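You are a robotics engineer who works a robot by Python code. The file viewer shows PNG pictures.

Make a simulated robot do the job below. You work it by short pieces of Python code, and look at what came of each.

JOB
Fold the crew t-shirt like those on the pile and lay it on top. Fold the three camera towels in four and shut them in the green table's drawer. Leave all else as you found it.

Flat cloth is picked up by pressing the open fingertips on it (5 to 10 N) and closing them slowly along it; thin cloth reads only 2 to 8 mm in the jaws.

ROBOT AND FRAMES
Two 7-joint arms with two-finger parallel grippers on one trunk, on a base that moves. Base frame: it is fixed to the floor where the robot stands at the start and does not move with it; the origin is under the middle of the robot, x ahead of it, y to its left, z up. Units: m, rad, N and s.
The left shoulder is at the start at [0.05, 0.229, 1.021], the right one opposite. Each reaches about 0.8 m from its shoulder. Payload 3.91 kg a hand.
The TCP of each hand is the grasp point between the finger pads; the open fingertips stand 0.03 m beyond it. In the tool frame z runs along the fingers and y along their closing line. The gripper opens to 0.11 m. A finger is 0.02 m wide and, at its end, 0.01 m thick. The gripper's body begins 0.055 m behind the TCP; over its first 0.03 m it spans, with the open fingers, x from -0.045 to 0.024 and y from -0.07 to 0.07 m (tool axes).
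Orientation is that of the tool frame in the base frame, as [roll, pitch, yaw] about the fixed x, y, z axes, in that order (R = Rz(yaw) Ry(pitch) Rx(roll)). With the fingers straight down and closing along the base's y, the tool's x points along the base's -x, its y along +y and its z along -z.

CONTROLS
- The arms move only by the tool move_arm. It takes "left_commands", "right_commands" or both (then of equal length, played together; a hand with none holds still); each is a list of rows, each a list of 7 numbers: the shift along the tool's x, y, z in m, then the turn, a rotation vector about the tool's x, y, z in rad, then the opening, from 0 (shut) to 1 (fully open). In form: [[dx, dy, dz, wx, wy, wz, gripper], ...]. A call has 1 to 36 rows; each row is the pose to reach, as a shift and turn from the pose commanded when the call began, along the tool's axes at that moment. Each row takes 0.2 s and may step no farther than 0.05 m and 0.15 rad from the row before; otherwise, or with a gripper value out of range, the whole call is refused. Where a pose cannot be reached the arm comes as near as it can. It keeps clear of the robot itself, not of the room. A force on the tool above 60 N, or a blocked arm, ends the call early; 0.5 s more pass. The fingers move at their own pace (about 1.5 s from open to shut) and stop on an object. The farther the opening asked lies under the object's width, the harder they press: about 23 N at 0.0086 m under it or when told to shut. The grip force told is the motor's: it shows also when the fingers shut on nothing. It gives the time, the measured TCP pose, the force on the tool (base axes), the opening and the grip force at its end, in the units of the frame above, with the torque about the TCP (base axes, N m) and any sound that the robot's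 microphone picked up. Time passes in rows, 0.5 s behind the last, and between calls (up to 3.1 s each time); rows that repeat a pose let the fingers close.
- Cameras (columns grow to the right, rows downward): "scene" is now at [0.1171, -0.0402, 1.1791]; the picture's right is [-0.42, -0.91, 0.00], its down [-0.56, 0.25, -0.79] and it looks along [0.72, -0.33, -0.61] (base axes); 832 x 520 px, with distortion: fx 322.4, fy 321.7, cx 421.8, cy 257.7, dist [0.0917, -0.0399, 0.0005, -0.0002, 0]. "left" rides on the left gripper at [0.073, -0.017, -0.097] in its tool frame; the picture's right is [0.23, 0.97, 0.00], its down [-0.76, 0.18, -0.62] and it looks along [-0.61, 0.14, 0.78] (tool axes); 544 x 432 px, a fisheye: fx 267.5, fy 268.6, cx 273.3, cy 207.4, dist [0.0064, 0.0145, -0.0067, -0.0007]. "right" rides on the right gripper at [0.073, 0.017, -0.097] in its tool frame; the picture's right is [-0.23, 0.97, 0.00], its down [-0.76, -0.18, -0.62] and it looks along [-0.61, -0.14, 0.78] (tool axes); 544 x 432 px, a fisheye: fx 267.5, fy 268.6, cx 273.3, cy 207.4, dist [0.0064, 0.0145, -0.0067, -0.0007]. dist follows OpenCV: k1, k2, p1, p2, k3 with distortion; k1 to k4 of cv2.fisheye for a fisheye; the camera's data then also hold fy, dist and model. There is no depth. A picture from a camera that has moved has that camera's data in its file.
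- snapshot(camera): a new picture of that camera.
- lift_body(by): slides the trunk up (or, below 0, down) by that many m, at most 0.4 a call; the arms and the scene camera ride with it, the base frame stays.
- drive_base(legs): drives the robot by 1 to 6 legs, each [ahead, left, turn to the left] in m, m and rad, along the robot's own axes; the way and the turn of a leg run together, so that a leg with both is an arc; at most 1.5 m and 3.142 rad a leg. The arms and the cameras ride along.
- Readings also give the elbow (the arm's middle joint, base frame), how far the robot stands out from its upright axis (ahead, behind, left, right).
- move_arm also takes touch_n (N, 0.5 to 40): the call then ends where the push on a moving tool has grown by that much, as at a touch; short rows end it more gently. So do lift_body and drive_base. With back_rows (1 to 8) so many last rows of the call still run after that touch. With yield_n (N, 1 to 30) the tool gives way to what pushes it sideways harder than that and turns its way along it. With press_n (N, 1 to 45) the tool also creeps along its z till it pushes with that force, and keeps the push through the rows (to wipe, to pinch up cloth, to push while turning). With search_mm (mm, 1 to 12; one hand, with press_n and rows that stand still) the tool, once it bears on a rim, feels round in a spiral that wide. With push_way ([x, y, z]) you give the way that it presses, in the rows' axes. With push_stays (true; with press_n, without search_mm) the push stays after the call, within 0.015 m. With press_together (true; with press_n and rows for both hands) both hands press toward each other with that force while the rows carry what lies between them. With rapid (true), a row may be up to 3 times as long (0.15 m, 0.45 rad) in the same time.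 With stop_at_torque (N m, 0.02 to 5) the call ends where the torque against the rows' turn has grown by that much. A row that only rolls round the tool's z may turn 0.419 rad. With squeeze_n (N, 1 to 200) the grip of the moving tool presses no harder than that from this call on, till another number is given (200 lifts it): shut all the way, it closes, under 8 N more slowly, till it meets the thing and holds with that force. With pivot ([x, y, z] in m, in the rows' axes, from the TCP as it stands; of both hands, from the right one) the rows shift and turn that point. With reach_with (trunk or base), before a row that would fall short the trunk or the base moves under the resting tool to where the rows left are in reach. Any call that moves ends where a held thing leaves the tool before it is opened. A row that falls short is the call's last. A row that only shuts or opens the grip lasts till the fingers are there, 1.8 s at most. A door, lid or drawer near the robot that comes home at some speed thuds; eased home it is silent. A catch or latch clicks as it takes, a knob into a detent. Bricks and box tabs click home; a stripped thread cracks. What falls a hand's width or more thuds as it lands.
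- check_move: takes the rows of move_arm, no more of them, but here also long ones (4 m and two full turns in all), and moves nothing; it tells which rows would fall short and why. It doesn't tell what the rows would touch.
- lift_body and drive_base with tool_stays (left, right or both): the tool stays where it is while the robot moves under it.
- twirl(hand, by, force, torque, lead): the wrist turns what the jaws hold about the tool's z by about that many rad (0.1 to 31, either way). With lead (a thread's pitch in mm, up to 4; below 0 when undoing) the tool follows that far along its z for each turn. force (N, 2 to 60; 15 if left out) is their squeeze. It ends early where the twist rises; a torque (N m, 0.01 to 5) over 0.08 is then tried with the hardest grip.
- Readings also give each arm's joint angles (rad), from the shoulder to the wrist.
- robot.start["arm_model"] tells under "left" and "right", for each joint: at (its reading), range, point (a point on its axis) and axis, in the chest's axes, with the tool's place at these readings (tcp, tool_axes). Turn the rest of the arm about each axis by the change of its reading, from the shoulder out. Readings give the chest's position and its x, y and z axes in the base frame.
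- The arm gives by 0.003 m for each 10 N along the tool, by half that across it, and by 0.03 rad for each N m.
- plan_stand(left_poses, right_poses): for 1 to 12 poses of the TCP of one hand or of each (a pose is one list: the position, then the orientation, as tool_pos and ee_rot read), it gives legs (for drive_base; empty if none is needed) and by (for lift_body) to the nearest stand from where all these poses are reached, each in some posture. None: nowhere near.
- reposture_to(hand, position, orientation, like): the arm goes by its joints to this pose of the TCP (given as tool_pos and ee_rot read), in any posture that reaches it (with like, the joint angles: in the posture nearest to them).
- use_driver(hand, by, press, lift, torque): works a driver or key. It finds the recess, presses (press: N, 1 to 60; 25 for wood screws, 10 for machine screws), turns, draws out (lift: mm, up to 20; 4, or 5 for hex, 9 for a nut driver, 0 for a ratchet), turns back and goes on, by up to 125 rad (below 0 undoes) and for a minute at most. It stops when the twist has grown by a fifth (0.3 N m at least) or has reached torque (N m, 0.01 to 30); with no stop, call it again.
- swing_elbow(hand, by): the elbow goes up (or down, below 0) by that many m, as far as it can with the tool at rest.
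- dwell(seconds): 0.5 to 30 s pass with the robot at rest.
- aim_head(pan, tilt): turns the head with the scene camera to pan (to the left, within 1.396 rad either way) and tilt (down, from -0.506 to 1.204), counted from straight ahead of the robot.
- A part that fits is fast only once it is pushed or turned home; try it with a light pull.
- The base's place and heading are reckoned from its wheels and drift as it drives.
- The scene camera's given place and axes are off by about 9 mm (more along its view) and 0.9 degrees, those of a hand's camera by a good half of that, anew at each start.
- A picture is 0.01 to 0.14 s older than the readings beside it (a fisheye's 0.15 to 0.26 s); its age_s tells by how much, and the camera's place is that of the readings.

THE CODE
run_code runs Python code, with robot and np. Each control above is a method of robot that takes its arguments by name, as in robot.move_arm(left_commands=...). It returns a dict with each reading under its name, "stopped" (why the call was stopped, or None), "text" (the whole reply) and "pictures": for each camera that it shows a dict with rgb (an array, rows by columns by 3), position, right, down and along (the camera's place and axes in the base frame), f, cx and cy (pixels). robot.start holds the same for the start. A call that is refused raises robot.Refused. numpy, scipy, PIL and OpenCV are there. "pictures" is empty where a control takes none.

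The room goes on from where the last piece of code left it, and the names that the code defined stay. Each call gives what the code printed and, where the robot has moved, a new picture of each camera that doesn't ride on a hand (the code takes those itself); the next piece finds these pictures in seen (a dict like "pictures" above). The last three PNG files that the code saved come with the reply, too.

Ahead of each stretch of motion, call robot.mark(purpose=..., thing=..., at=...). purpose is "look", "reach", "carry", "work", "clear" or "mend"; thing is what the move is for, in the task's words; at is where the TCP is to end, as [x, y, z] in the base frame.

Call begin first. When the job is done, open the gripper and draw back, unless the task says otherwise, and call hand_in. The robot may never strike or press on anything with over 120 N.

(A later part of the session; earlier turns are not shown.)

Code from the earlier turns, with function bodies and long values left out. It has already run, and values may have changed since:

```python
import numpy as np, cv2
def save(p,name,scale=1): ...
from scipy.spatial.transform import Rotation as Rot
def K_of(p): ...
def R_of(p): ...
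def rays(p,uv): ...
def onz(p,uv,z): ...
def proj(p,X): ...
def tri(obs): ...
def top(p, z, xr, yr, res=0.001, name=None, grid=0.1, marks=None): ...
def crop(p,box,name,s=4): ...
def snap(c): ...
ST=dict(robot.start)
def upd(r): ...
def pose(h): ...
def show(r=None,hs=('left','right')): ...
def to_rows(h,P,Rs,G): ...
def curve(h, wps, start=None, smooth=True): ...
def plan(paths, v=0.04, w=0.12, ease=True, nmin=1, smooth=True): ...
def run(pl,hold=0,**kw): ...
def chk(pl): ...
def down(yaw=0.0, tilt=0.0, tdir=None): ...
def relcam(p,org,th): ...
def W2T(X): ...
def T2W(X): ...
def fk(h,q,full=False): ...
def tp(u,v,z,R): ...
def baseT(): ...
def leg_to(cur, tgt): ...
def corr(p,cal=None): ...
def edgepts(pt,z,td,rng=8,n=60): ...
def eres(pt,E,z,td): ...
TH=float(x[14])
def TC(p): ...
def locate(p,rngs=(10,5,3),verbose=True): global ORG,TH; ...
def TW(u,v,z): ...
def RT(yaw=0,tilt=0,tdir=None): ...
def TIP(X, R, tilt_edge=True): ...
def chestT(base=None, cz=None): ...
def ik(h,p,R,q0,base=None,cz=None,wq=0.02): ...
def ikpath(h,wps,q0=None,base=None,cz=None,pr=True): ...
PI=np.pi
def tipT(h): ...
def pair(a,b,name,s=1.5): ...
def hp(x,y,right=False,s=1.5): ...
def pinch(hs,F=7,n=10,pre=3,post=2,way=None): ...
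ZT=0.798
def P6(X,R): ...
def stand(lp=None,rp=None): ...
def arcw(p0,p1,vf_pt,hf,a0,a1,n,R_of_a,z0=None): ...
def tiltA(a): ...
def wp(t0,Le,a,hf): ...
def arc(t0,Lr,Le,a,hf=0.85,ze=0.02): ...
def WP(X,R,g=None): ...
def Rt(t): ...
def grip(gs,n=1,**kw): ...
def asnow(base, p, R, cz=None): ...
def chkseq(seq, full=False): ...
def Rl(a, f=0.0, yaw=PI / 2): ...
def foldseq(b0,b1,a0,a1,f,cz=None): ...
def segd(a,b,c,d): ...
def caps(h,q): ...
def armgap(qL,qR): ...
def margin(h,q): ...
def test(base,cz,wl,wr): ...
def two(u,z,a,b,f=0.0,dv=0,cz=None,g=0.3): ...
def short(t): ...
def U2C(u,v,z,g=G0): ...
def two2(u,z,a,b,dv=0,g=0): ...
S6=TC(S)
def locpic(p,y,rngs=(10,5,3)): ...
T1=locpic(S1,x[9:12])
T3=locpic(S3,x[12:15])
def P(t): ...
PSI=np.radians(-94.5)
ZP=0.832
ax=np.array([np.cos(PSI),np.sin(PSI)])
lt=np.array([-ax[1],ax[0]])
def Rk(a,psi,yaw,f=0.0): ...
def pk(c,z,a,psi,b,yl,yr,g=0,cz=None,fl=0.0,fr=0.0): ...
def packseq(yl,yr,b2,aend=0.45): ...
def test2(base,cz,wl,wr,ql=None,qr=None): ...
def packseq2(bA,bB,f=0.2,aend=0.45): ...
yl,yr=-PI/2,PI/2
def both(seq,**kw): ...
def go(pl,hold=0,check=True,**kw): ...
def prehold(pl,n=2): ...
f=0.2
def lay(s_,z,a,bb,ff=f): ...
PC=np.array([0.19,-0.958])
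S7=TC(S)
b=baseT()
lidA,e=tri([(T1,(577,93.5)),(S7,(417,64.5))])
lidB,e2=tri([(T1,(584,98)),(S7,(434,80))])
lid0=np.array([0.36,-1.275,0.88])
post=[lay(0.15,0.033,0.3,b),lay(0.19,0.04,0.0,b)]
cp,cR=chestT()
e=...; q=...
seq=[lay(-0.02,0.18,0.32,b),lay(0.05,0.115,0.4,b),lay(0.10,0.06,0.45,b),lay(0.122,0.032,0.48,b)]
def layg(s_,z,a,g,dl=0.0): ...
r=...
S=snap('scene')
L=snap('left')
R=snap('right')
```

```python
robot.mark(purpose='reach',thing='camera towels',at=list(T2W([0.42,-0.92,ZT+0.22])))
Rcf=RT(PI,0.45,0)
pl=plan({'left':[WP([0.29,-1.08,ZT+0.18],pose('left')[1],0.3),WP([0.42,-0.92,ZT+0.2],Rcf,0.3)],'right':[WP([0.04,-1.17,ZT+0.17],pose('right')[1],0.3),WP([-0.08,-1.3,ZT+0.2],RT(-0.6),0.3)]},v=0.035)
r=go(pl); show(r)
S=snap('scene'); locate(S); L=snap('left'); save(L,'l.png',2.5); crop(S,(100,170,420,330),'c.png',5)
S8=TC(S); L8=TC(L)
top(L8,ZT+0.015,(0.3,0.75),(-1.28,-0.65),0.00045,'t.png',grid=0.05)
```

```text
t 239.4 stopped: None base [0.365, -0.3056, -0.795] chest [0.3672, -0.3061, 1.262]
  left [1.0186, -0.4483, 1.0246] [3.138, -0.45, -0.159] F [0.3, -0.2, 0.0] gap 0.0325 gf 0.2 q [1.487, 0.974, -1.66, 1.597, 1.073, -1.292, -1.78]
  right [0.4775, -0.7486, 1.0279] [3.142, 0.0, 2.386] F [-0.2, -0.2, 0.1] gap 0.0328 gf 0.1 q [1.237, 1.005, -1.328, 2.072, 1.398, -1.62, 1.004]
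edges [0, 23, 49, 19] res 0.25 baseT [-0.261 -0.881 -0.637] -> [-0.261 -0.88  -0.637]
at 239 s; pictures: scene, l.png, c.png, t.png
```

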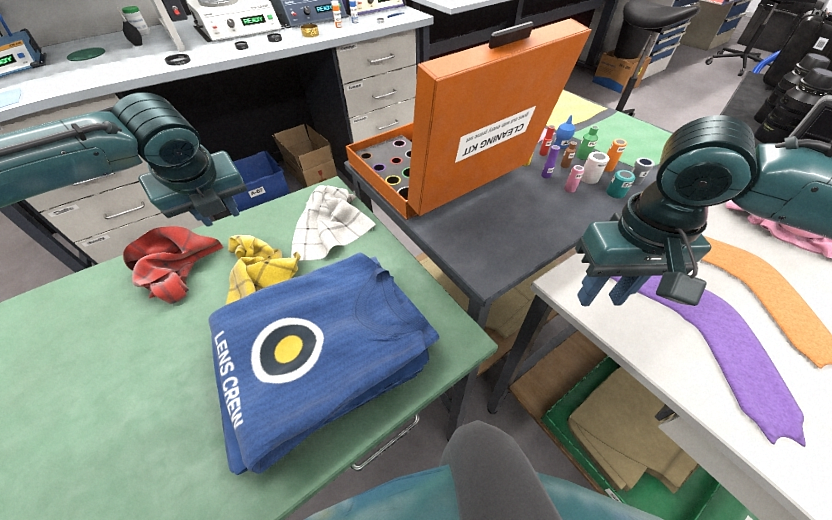

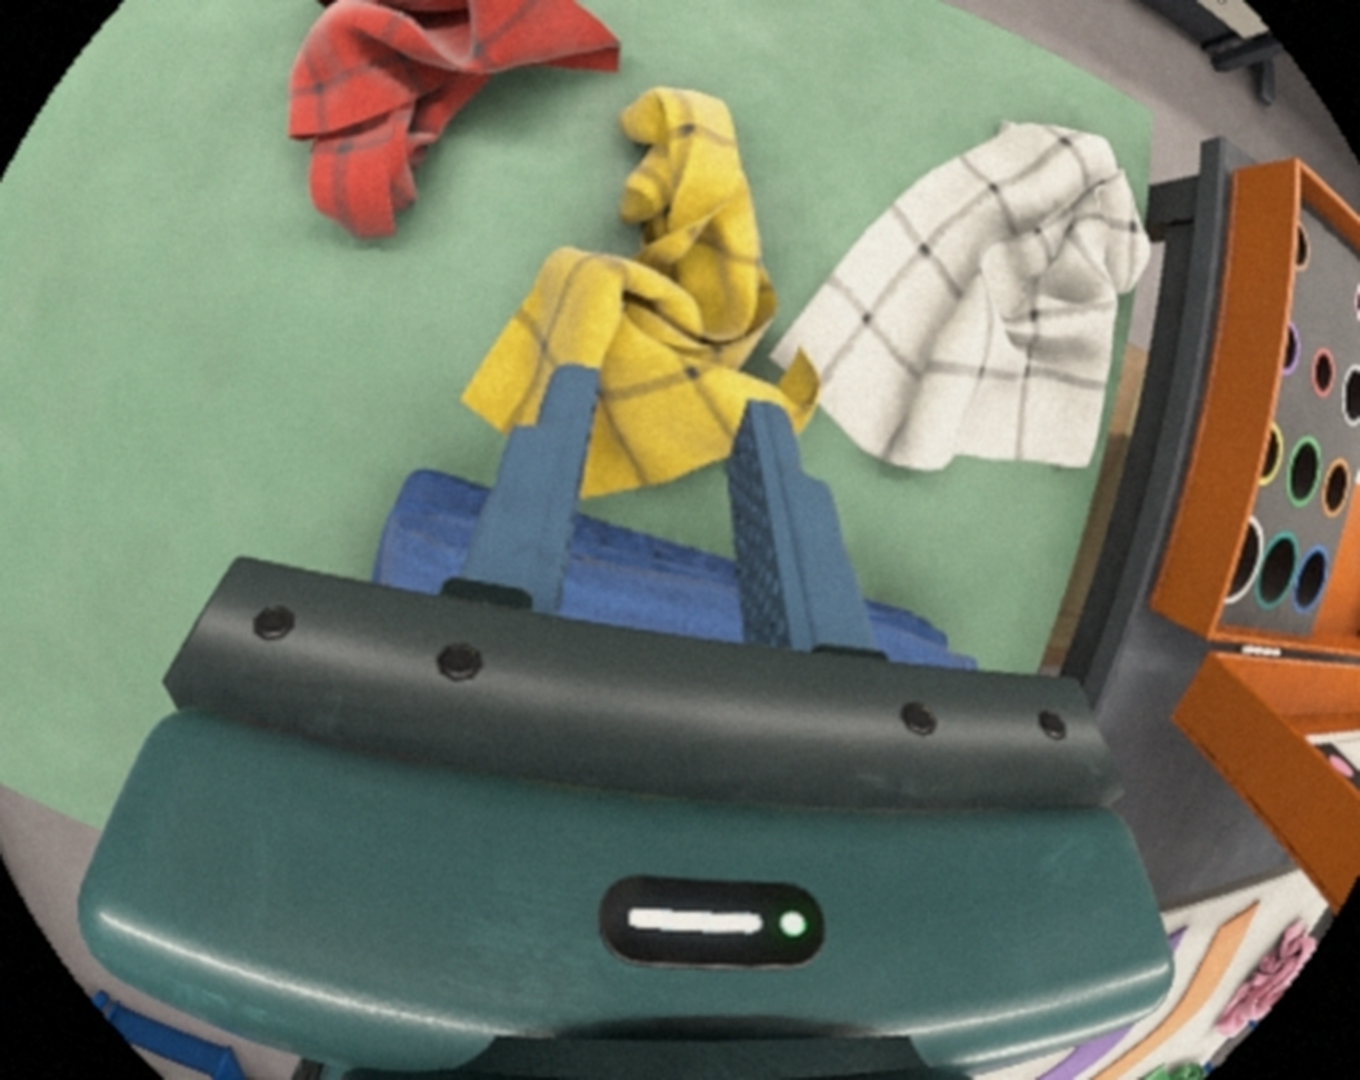

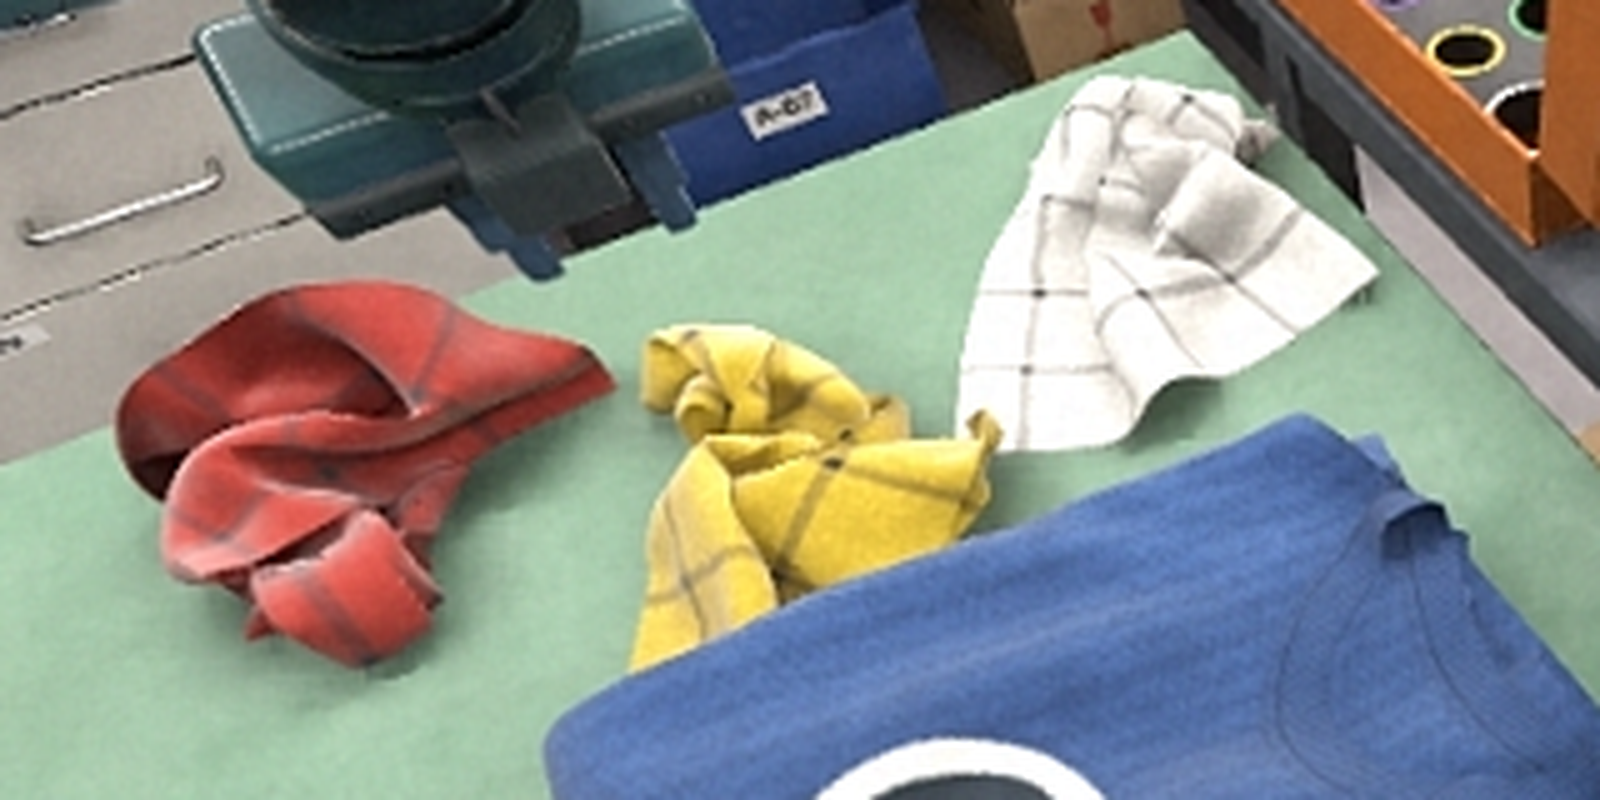

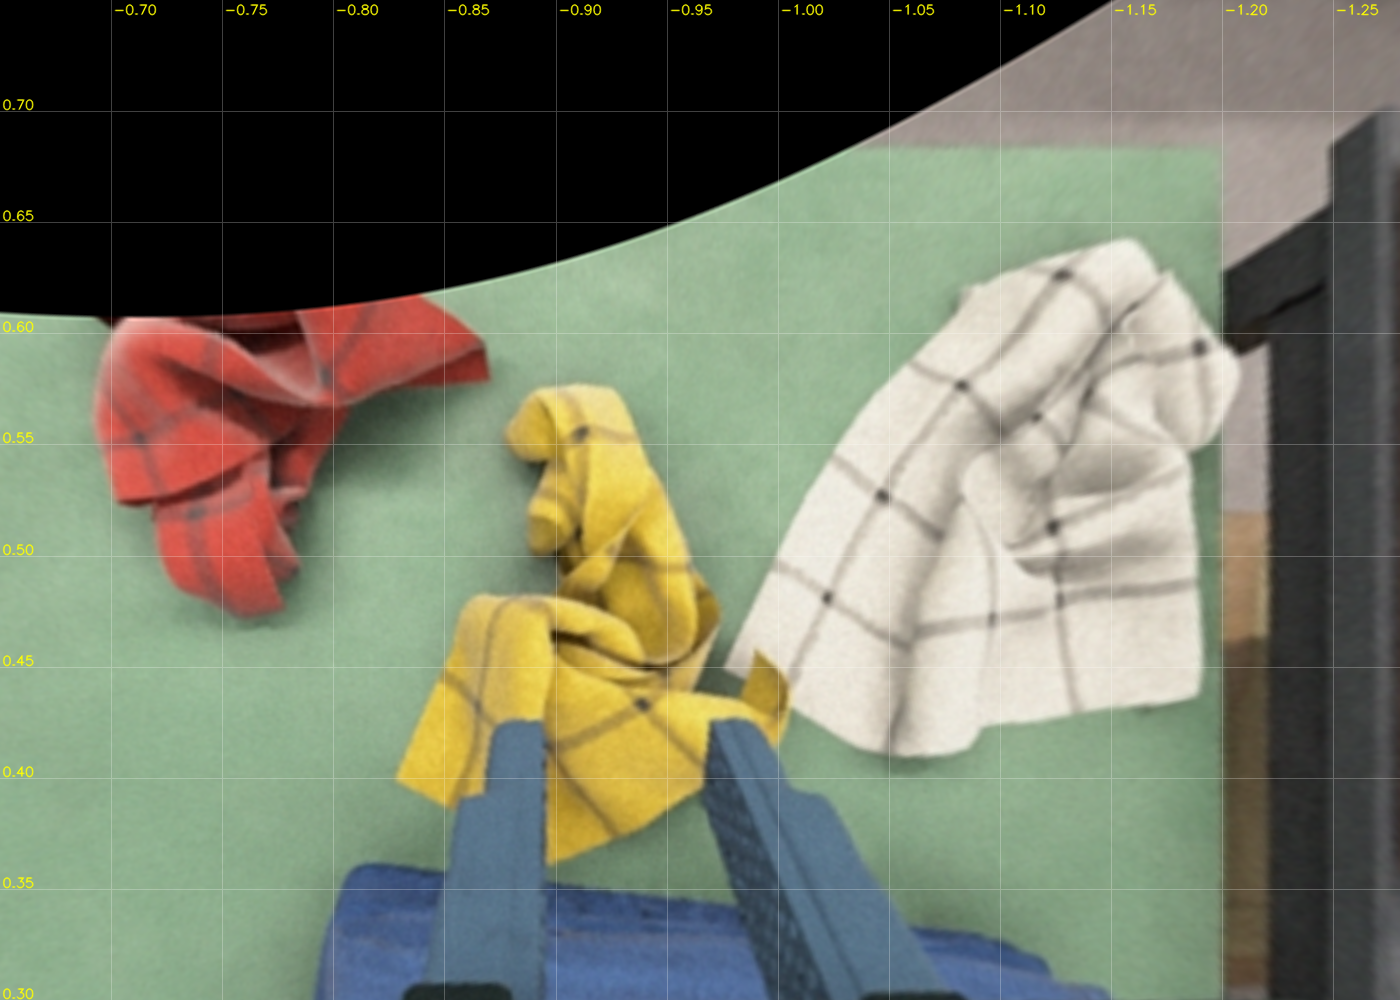

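```python
def cp_(x,y,box,s): return (box[0]+(x+0.5)/s-0.5, box[1]+(y+0.5)/s-0.5)
print('Y corner',tri([(L8,cp_(462,401,(0,0),2.5)),(T3,cp_(655,264,(290,60),4)),(S6,cp_(1178,349,(0,0),2))]))
print('Y curl',tri([(L8,cp_(801,346,(0,0),2.5)),(S8,cp_(985,410,(100,170),5))]))
print('W left',tri([(L8,cp_(771,356,(0,0),2.5)),(S8,cp_(957,440,(100,170),5))]))
print('W right',tri([(L8,cp_(1089,465,(0,0),2.5)),(S8,cp_(1379,272,(100,170),5))]))
print('R right',tri([(L8,cp_(619,71,(0,0),2.5)),(S8,cp_(616,386,(100,170),5))]))
print('R left',tri([(L8,cp_(291,136,(0,0),2.5)),(S8,cp_(185,580,(100,170),5))]))
print('Y cross',tri([(L8,cp_(546,352,(0,0),2.5)),(S8,cp_(684,573,(100,170),5))]))
print(onz(L8,[cp_(462,401,(0,0),2.5)],ZT+0.003))
for yaw,td in [(PI/2,-PI/2),(PI/2+0.35,-PI/2+0.35),(-PI/2,-PI/2)]:
    Rq=RT(yaw,0.65,td); Rm=RT(yaw if yaw>0 else PI*1.25,0.4,td)
    pl=plan({'left':[WP([0.42,-0.84,ZT+0.14],Rm),WP([0.41,-0.855,ZT+0.05],Rq),WP([0.41,-0.855,ZT],Rq)]}); print(yaw,chk(pl)); ikpath('left',[WP([0.42,-0.84,ZT+0.14],Rm),WP([0.41,-0.855,ZT],Rq)])
```

```text
Y corner (array([ 0.3926552, -0.828867 ,  0.803756 ]), [0.005352532378850479, 0.003267537018760022, 0.0025952335207567742])
Y curl (array([ 0.4609668 , -1.002847  ,  0.80040162]), [0.008477424208371422, 0.008477424208371486])
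W left (array([ 0.45164598, -0.98642408,  0.80007274]), [0.006805113203768537, 0.0068051132037685045])
W right (array([ 0.44022596, -1.21457811,  0.792452  ]), [0.005122382285440668, 0.005122382285440517])
R right (array([ 0.58597345, -0.87216058,  0.7990287 ]), [0.0022982789124846954, 0.0022982789124847297])
R left (array([ 0.51658977, -0.71851731,  0.84313429]), [0.0029100442813371785, 0.0029100442813373094])
Y cross (array([ 0.42950247, -0.86902761,  0.81930855]), [0.001832278020651861, 0.0018322780206522639])
[[ 0.39740321 -0.8263903   0.801     ]]
1.5707963267948966 left hand would fall short: row 9, 10, 11, 12, 13, 14, 15, 16, 17, 18 (row 9: joint 7 at its end (1 is at the shoulder); short by 0.01 m and 0.157 rad; another posture of the arm reaches the last pose; with reach_with the robot looks for a place from which the rows are in reach)
left [ 0.42 -0.83  0.97] err 0.108 [ 1.83  1.17 -2.53  1.68  0.79 -0.27 -2.71] elbow [0.18 0.51 0.02]
left [ 0.41 -0.84  0.82] err 0.000 [ 1.32  0.86 -2.45  0.86  0.19  0.73 -2.01] elbow [ 0.25  0.46 -0.07]
1.9207963267948966 left hand would fall short: row 8, 9, 10, 11, 12, 13, 14, 15 (row 8: joint 7 at its end (1 is at the shoulder); short by 0.004 m and 0.052 rad; another posture of the arm reaches the last pose; with reach_with the robot looks for a place from which the rows are in reach)
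left [ 0.42 -0.83  0.97] err 0.069 [ 1.93  1.16 -2.54  1.71  1.11 -0.48 -2.69] elbow [0.18 0.51 0.03]
left [ 0.4  -0.84  0.82] err 0.000 [ 1.43  0.93 -2.54  1.16  0.48  0.35 -2.02] elbow [ 0.24  0.47 -0.04]
-1.5707963267948966 every row is in reach
left [ 0.42 -0.83  0.97] err 0.000 [ 1.23  1.18 -1.48  1.26  1.86 -1.07 -1.77] elbow [ 0.18  0.51 -0.04]
left [ 0.41 -0.84  0.82] err 0.000 [ 0.86  0.97 -1.4   0.86  2.36 -0.82 -1.58] elbow [ 0.2   0.47 -0.12]
at 239 s; pictures: scene
```

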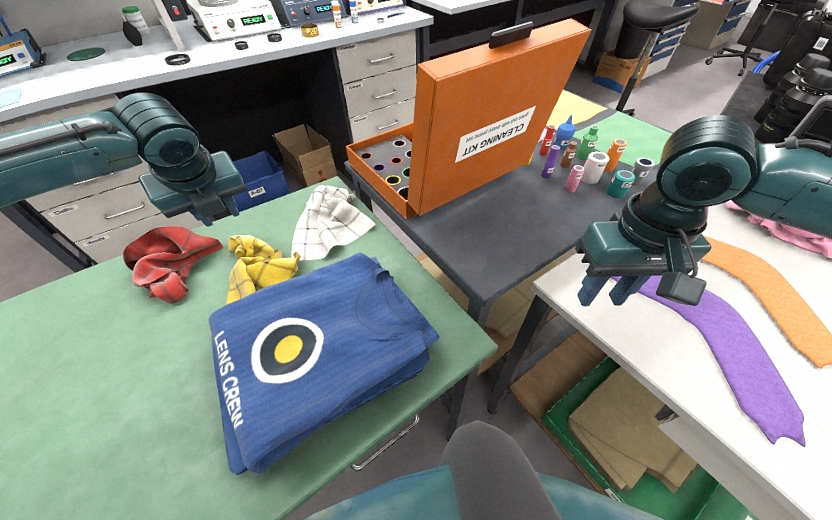

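```python
td=np.radians(-85); Rq=RT(td,0.6,td)
g1=[0.402,-0.858]
robot.mark(purpose='reach',thing='yellow camera towel, corner',at=list(TIP([*g1,ZT+0.005],Rq)))
pl=plan({'left':[WP([0.415,-0.85,ZT+0.13],RT(PI*1.3,0.45,-1.0)),WP([g1[0],g1[1]+0.01,ZT+0.045],Rq)]},v=0.035); r=go(pl); show(r,['left'])
L=snap('left'); save(L,'l.png',2); TL=TC(L)
top(TL,ZT+0.004,(0.32,0.52),(-0.97,-0.77),0.00025,'t.png',grid=0.02,marks=[g1,[0.393,-0.829]])
```

```text
t 243.5 stopped: None base [0.365, -0.3056, -0.795] chest [0.3672, -0.3062, 1.2606]
  left [1.0263, -0.362, 0.8681] [3.14, 0.602, 1.501] F [0.1, -0.2, 0.1] gap 0.0325 gf 0.1 q [0.949, 1.14, -1.47, 1.178, 2.178, -0.716, -1.246]
at 243 s; pictures: scene, l.png, t.png
```

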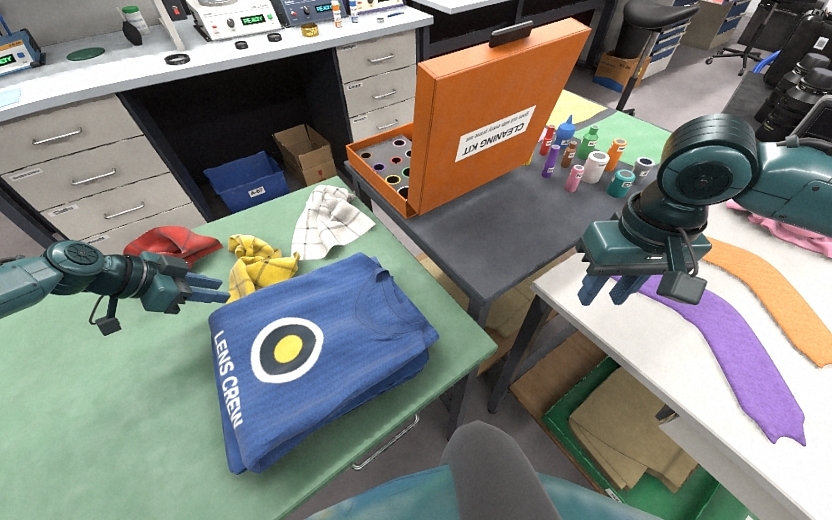

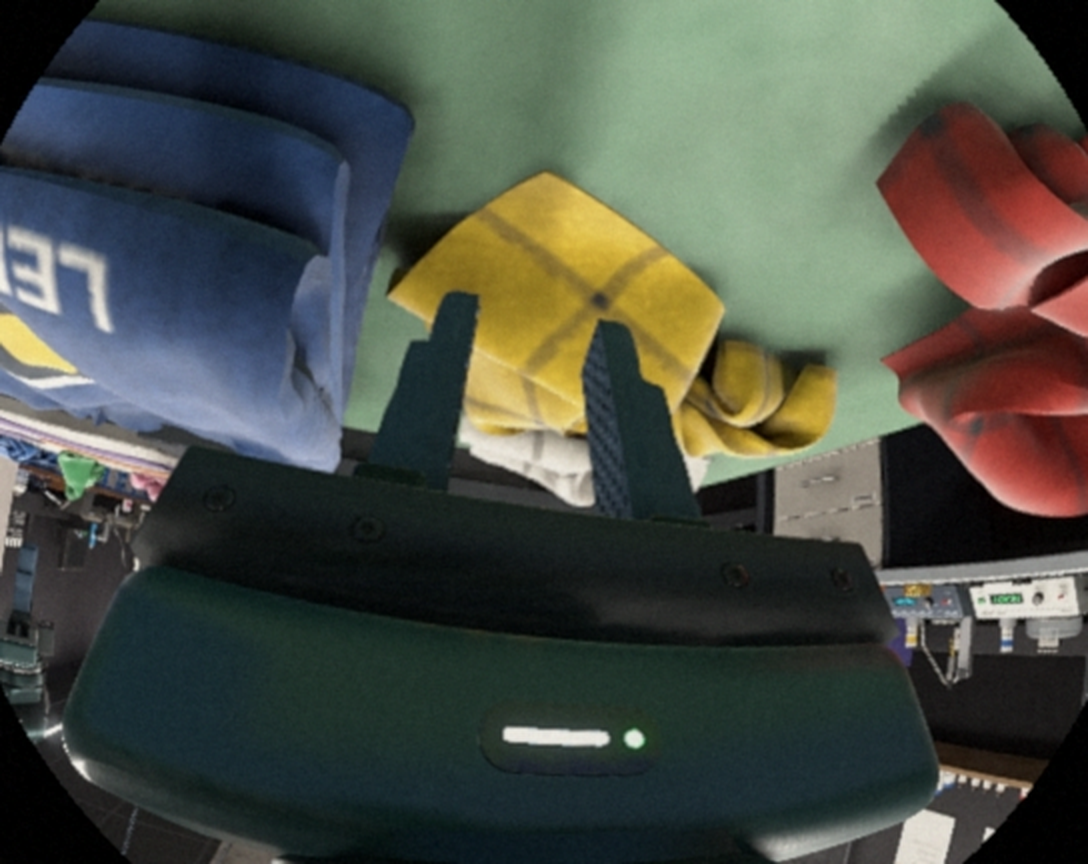

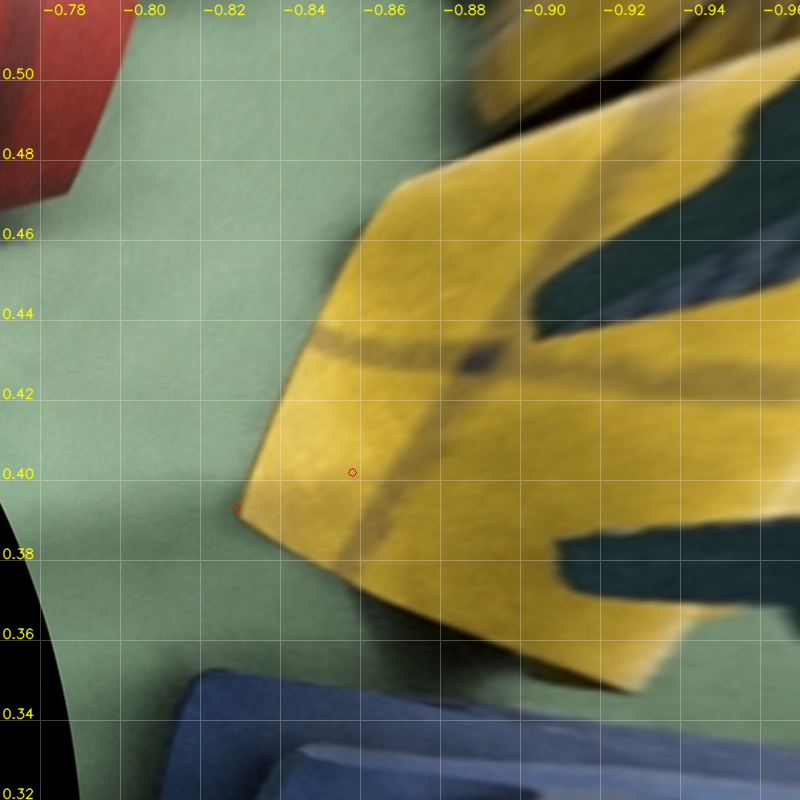

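```python
g1=[0.400,-0.859]
r=go(plan({'left':[WP([*g1,ZT+0.022],Rq,0.27),WP([*g1,ZT-0.003],Rq,0.27)]},v=0.005,ease=False),touch_n=2.5); print(tipT('left'))
r=pinch(['left'],n=4,pre=3,post=2); show(r,['left']); print(tipT('left'))
save(snap('left'),'l.png',1.5)
```

```text
STOPPED stopped in row 11 (left hand): the force on the tool changed by as much as was asked; the commanded pose now lies on the row's line, as far along as the tool got
[ 0.39936865 -0.85901909  0.80427389]
t 253.5 stopped: None base [0.365, -0.3056, -0.795] chest [0.3664, -0.3062, 1.2607]
  left [1.0219, -0.3721, 0.8288] [3.138, 0.607, 1.501] F [0.1, 0.0, 7.1] gap 0.009 gf 5.0 q [0.862, 1.04, -1.421, 1.061, 2.206, -0.686, -1.326]
[ 0.3999481  -0.85946404  0.80415927]
at 254 s; pictures: scene, l.png
```

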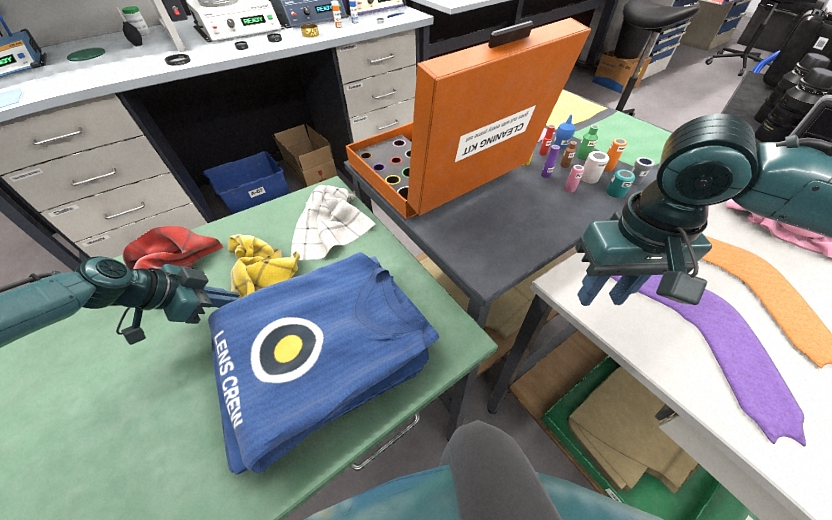

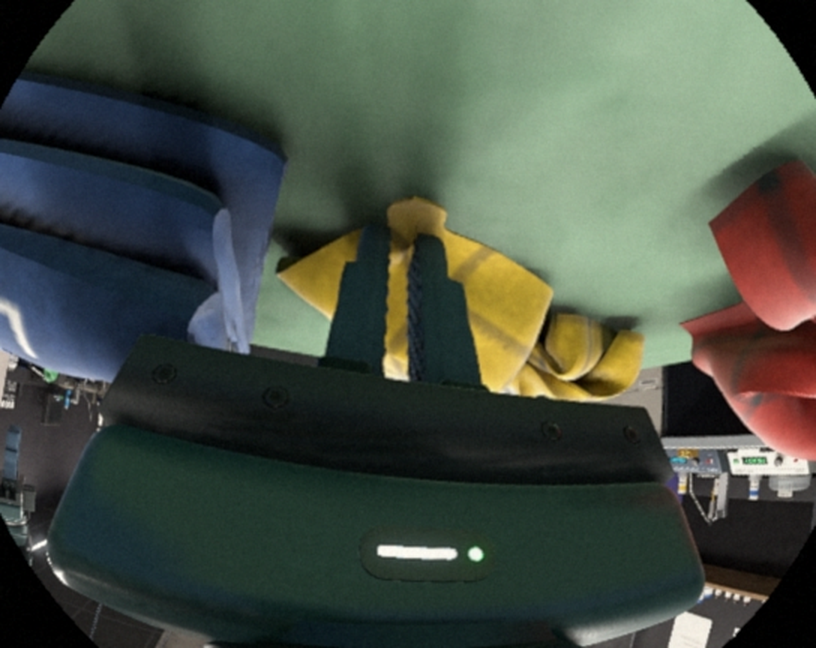

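```python
robot.mark(purpose='carry',thing='yellow camera towel to the free part of the table',at=list(T2W([0.15,-0.3,ZT+0.45])))
b=baseT(); WS=[-0.40,-0.42,0.0]
Rh=RT(-0.35,0.35,-0.6)   # hanging hold, at the work stand
wend=WP([0.10,-0.33,ZT+0.44],Rh); wrel=asnow(WS,wend[0],wend[1]); print(W2T(wrel[0]))
pl=plan({'left':[WP([0.41,-0.865,ZT+0.08],Rq),WP([0.40,-0.87,ZT+0.26],RT(-1.3,0.5,-1.3)),WP([0.33,-0.9,ZT+0.41],RT(-1.15,0.4,-1.25)),(wrel[0],wrel[1],0)]},v=0.035)
r=go(pl); show(r,['left'])
save(snap('left'),'l.png',1.5)
```

```text
[ 0.19278781 -1.09586121  1.26618118]
t 258.2 stopped: None base [0.365, -0.3056, -0.795] chest [0.3671, -0.3062, 1.2613]
  left [0.7795, -0.5931, 1.2614] [-3.052, 0.328, 2.011] F [0.2, -0.2, -0.2] gap 0.0018 gf 17.2 q [1.845, 0.569, -1.361, 1.656, 1.669, -1.606, 0.771]
at 258 s; pictures: scene, l.png
```

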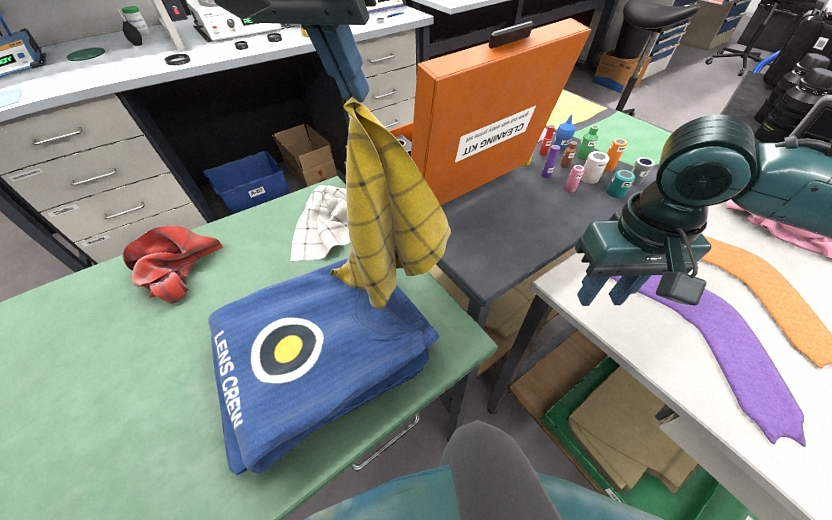

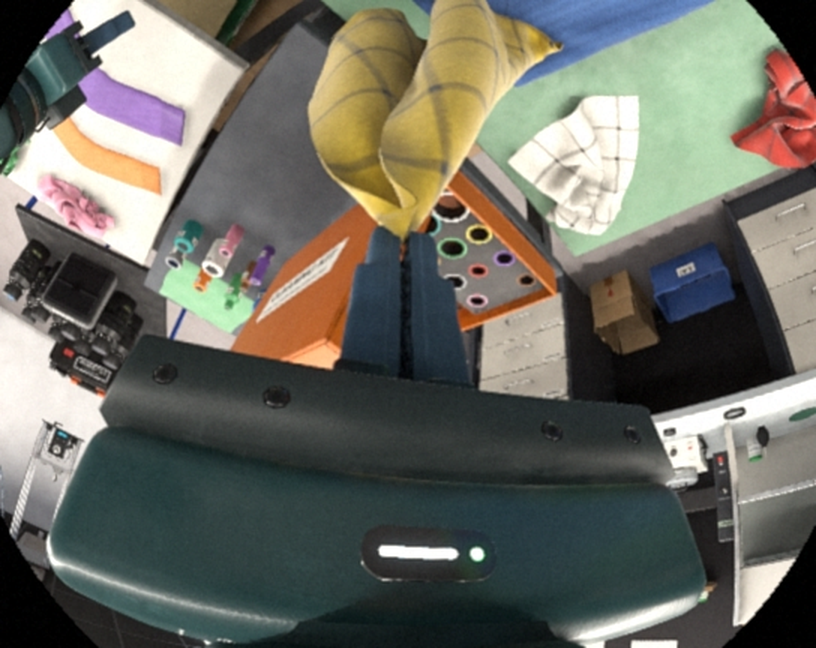

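```python
S=snap('scene'); L=snap('left'); TS,TL=TC(S),TC(L); t0=tipT('left'); print(t0)
def onvert(p,uv,X):
    d=rays(p,[uv])[0]; o=p['position']; t=((np.array(X[:2])-o[:2])@d[:2])/(d[:2]@d[:2]); return o+d*t
print(onvert(TS,(378,307),t0), tri([(TS,(331,273)),(TL,hp(563,46))]))
crop(S,(290,70,490,330),'c.png',4)
```

```text
[ 0.19698744 -1.1083293   1.23311325]
[ 0.20493187 -1.0874784   0.80839842] (array([ 0.29217388, -1.04081444,  0.87187663]), [0.0035694330842802532, 0.0035694330842798694])
at 261 s; pictures: c.png
```

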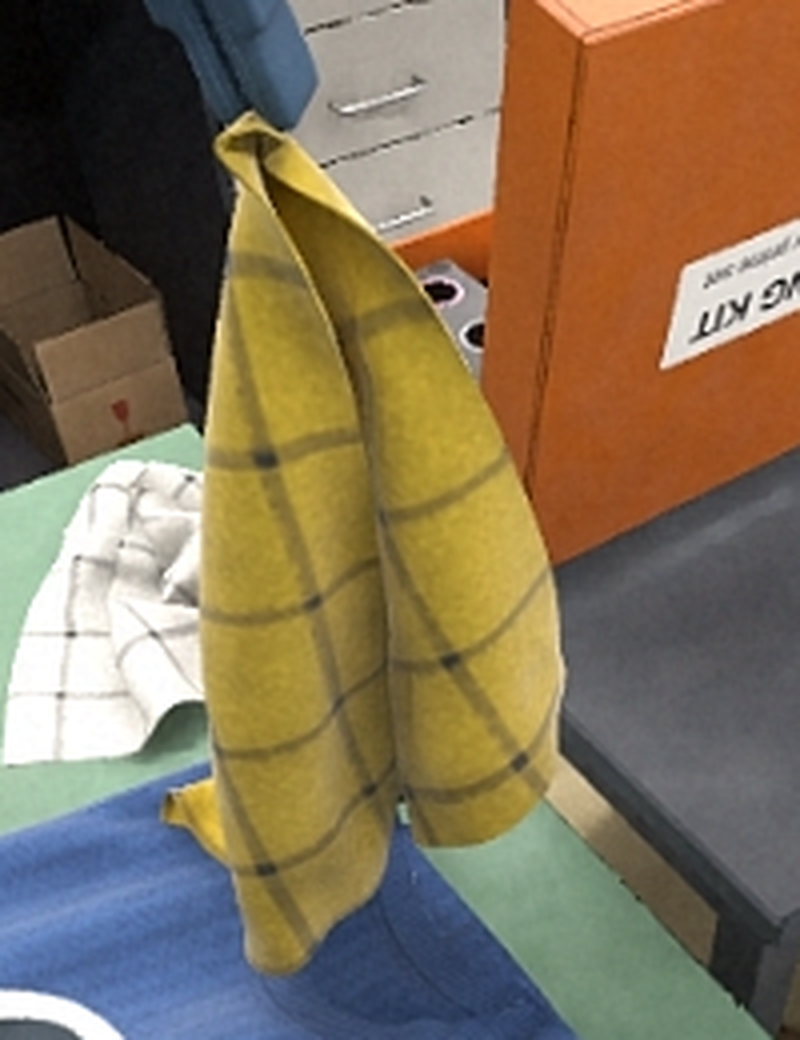

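```python
p,Rq=pose('left')
r=go(plan({'left':[(p+[0,0,0.045],Rq,0)]},v=0.025))
lg=leg_to(baseT(),WS); print(lg)
r=upd(robot.drive_base(legs=[lg])); show(r)
S=snap('scene'); locate(S,(16,8,4,3)); print(tipT('left'),tipT('right'))
L=snap('left'); R=snap('right'); pair(L,R,'h.png'); crop(S,(280,20,520,330),'c.png',4)
```

```text
[-0.280965287348312, 0.4003088541696718, 0.6367625313115135]
t 267.8 stopped: None base [0.2959, 0.1631, -0.127] chest [0.296, 0.1617, 1.2607]
  left [0.797, 0.1891, 1.3064] [-3.052, 0.33, 2.672] F [0.4, 0.5, -0.1] gap 0.0018 gf 17.8 q [1.934, 0.531, -1.346, 1.559, 1.735, -1.67, 0.737]
  right [0.6552, -0.119, 1.0282] [-3.14, 0.0, 3.049] F [0.1, -0.1, 0.1] gap 0.0328 gf 0.0 q [1.241, 1.004, -1.326, 2.072, 1.398, -1.623, 1.004]
edges [60, 31, 23, 56] res 0.28 baseT [-0.403 -0.428  0.031] -> [-0.409 -0.428  0.007]
[ 0.09274703 -0.341104    1.27813256] [-0.01501274 -0.65966482  0.99820004]
at 268 s; pictures: scene, h.png, c.png
```

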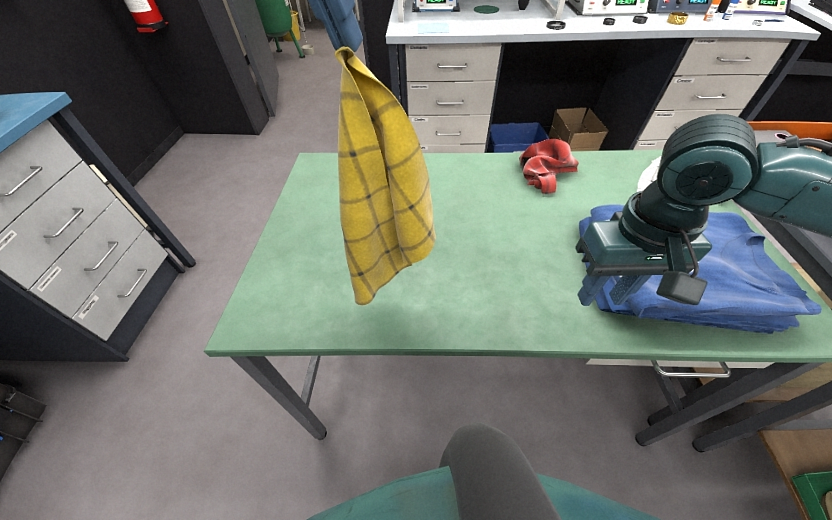

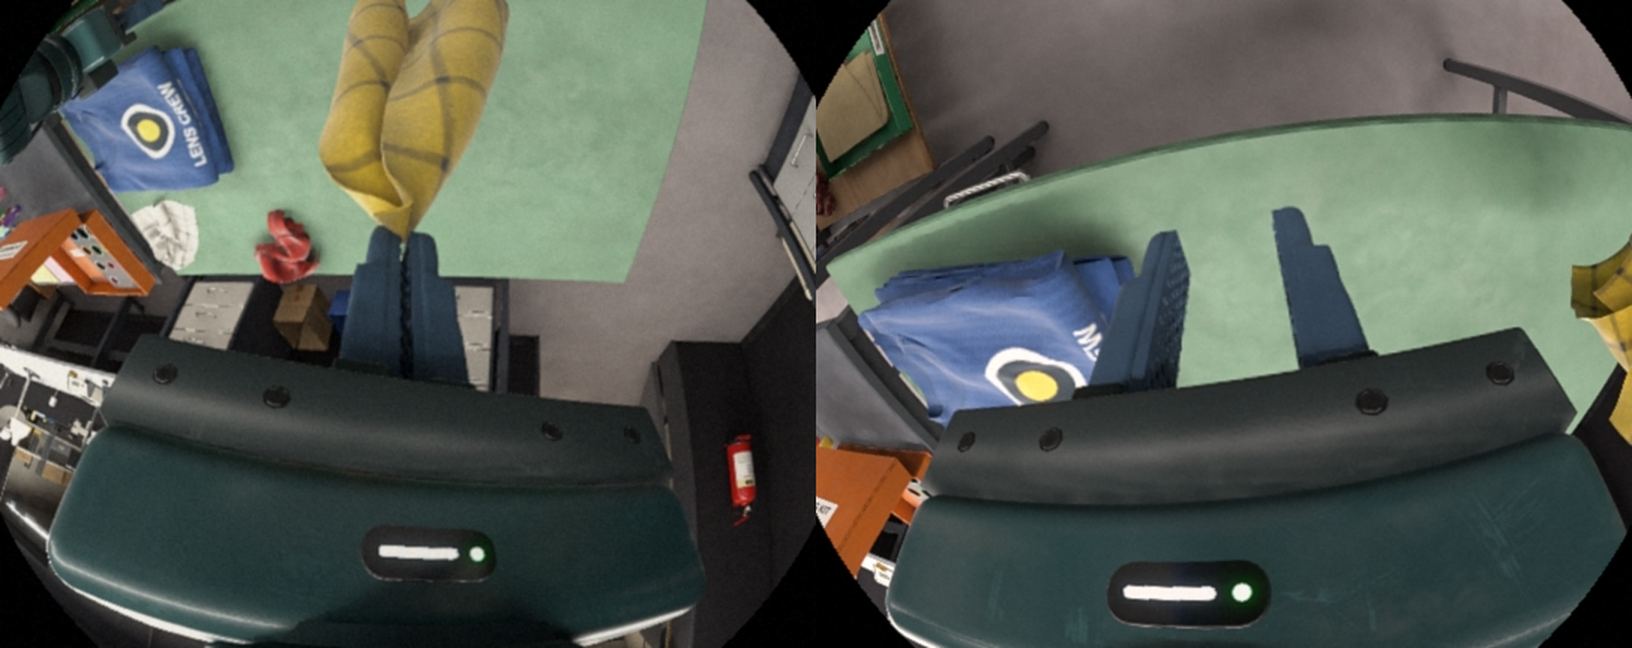

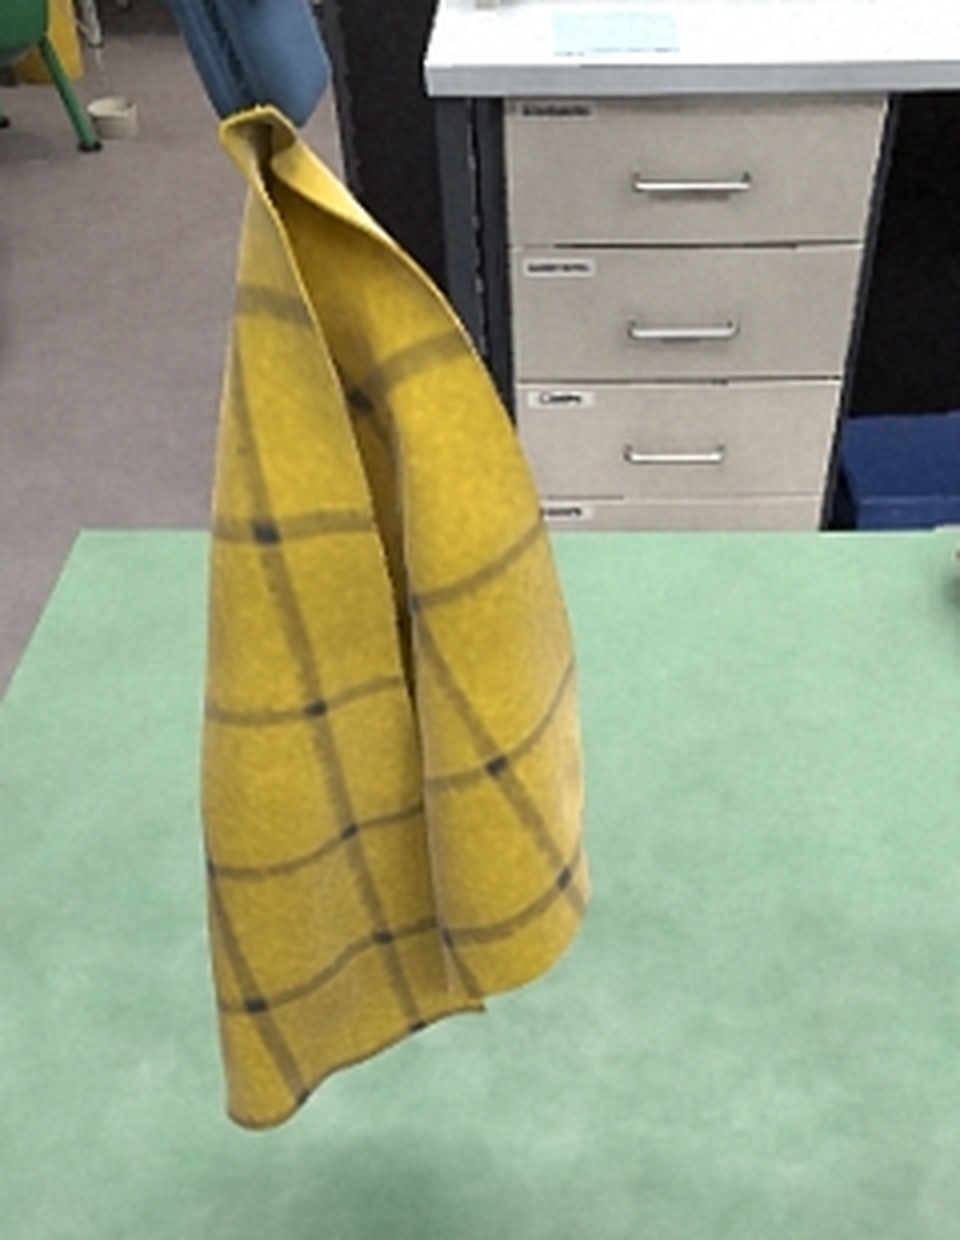

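```python
def Rz_y(z,y):
    # tool orientation (world) from its z and (rough) y axes, given in the table frame
    z=np.array(z,float); z/=np.linalg.norm(z); y=np.array(y,float); y-=z*(y@z); y/=np.linalg.norm(y)
    return Rot.from_euler('z',TH)*Rot.from_matrix(np.c_[np.cross(y,z),y,z])
Rq=RT(PI/2,1.25,PI/2); print(Rot.from_euler('z',-TH).apply(Rq.as_matrix().T).round(2))
robot.mark(purpose='reach',thing='yellow camera towel, second corner',at=list(T2W([0.13,-0.43,1.0])))
pl=plan({'right':[WP([0.04,-0.6,1.02],RT(0.8,0.6,1.2),0.45),WP([0.11,-0.54,1.01],Rq,0.55)]},v=0.035)
r=go(pl); show(r,['right'])
S=snap('scene'); L=snap('left'); R=snap('right'); save(R,'r.png',2); crop(S,(280,20,560,330),'c.png',4)
```

```text
[[-0.   -0.32 -0.95]
 [-1.   -0.    0.  ]
 [-0.    0.95 -0.32]]
t 272.1 stopped: None base [0.2961, 0.1629, -0.127] chest [0.2959, 0.1606, 1.2609]
  right [0.7905, -0.0461, 1.0198] [-3.136, 1.253, -1.7] F [0.3, -0.2, -0.1] gap 0.0587 gf 0.1 q [0.819, 0.728, -0.913, 1.304, 2.276, -1.166, -1.489]
at 272 s; pictures: scene, r.png, c.png
```

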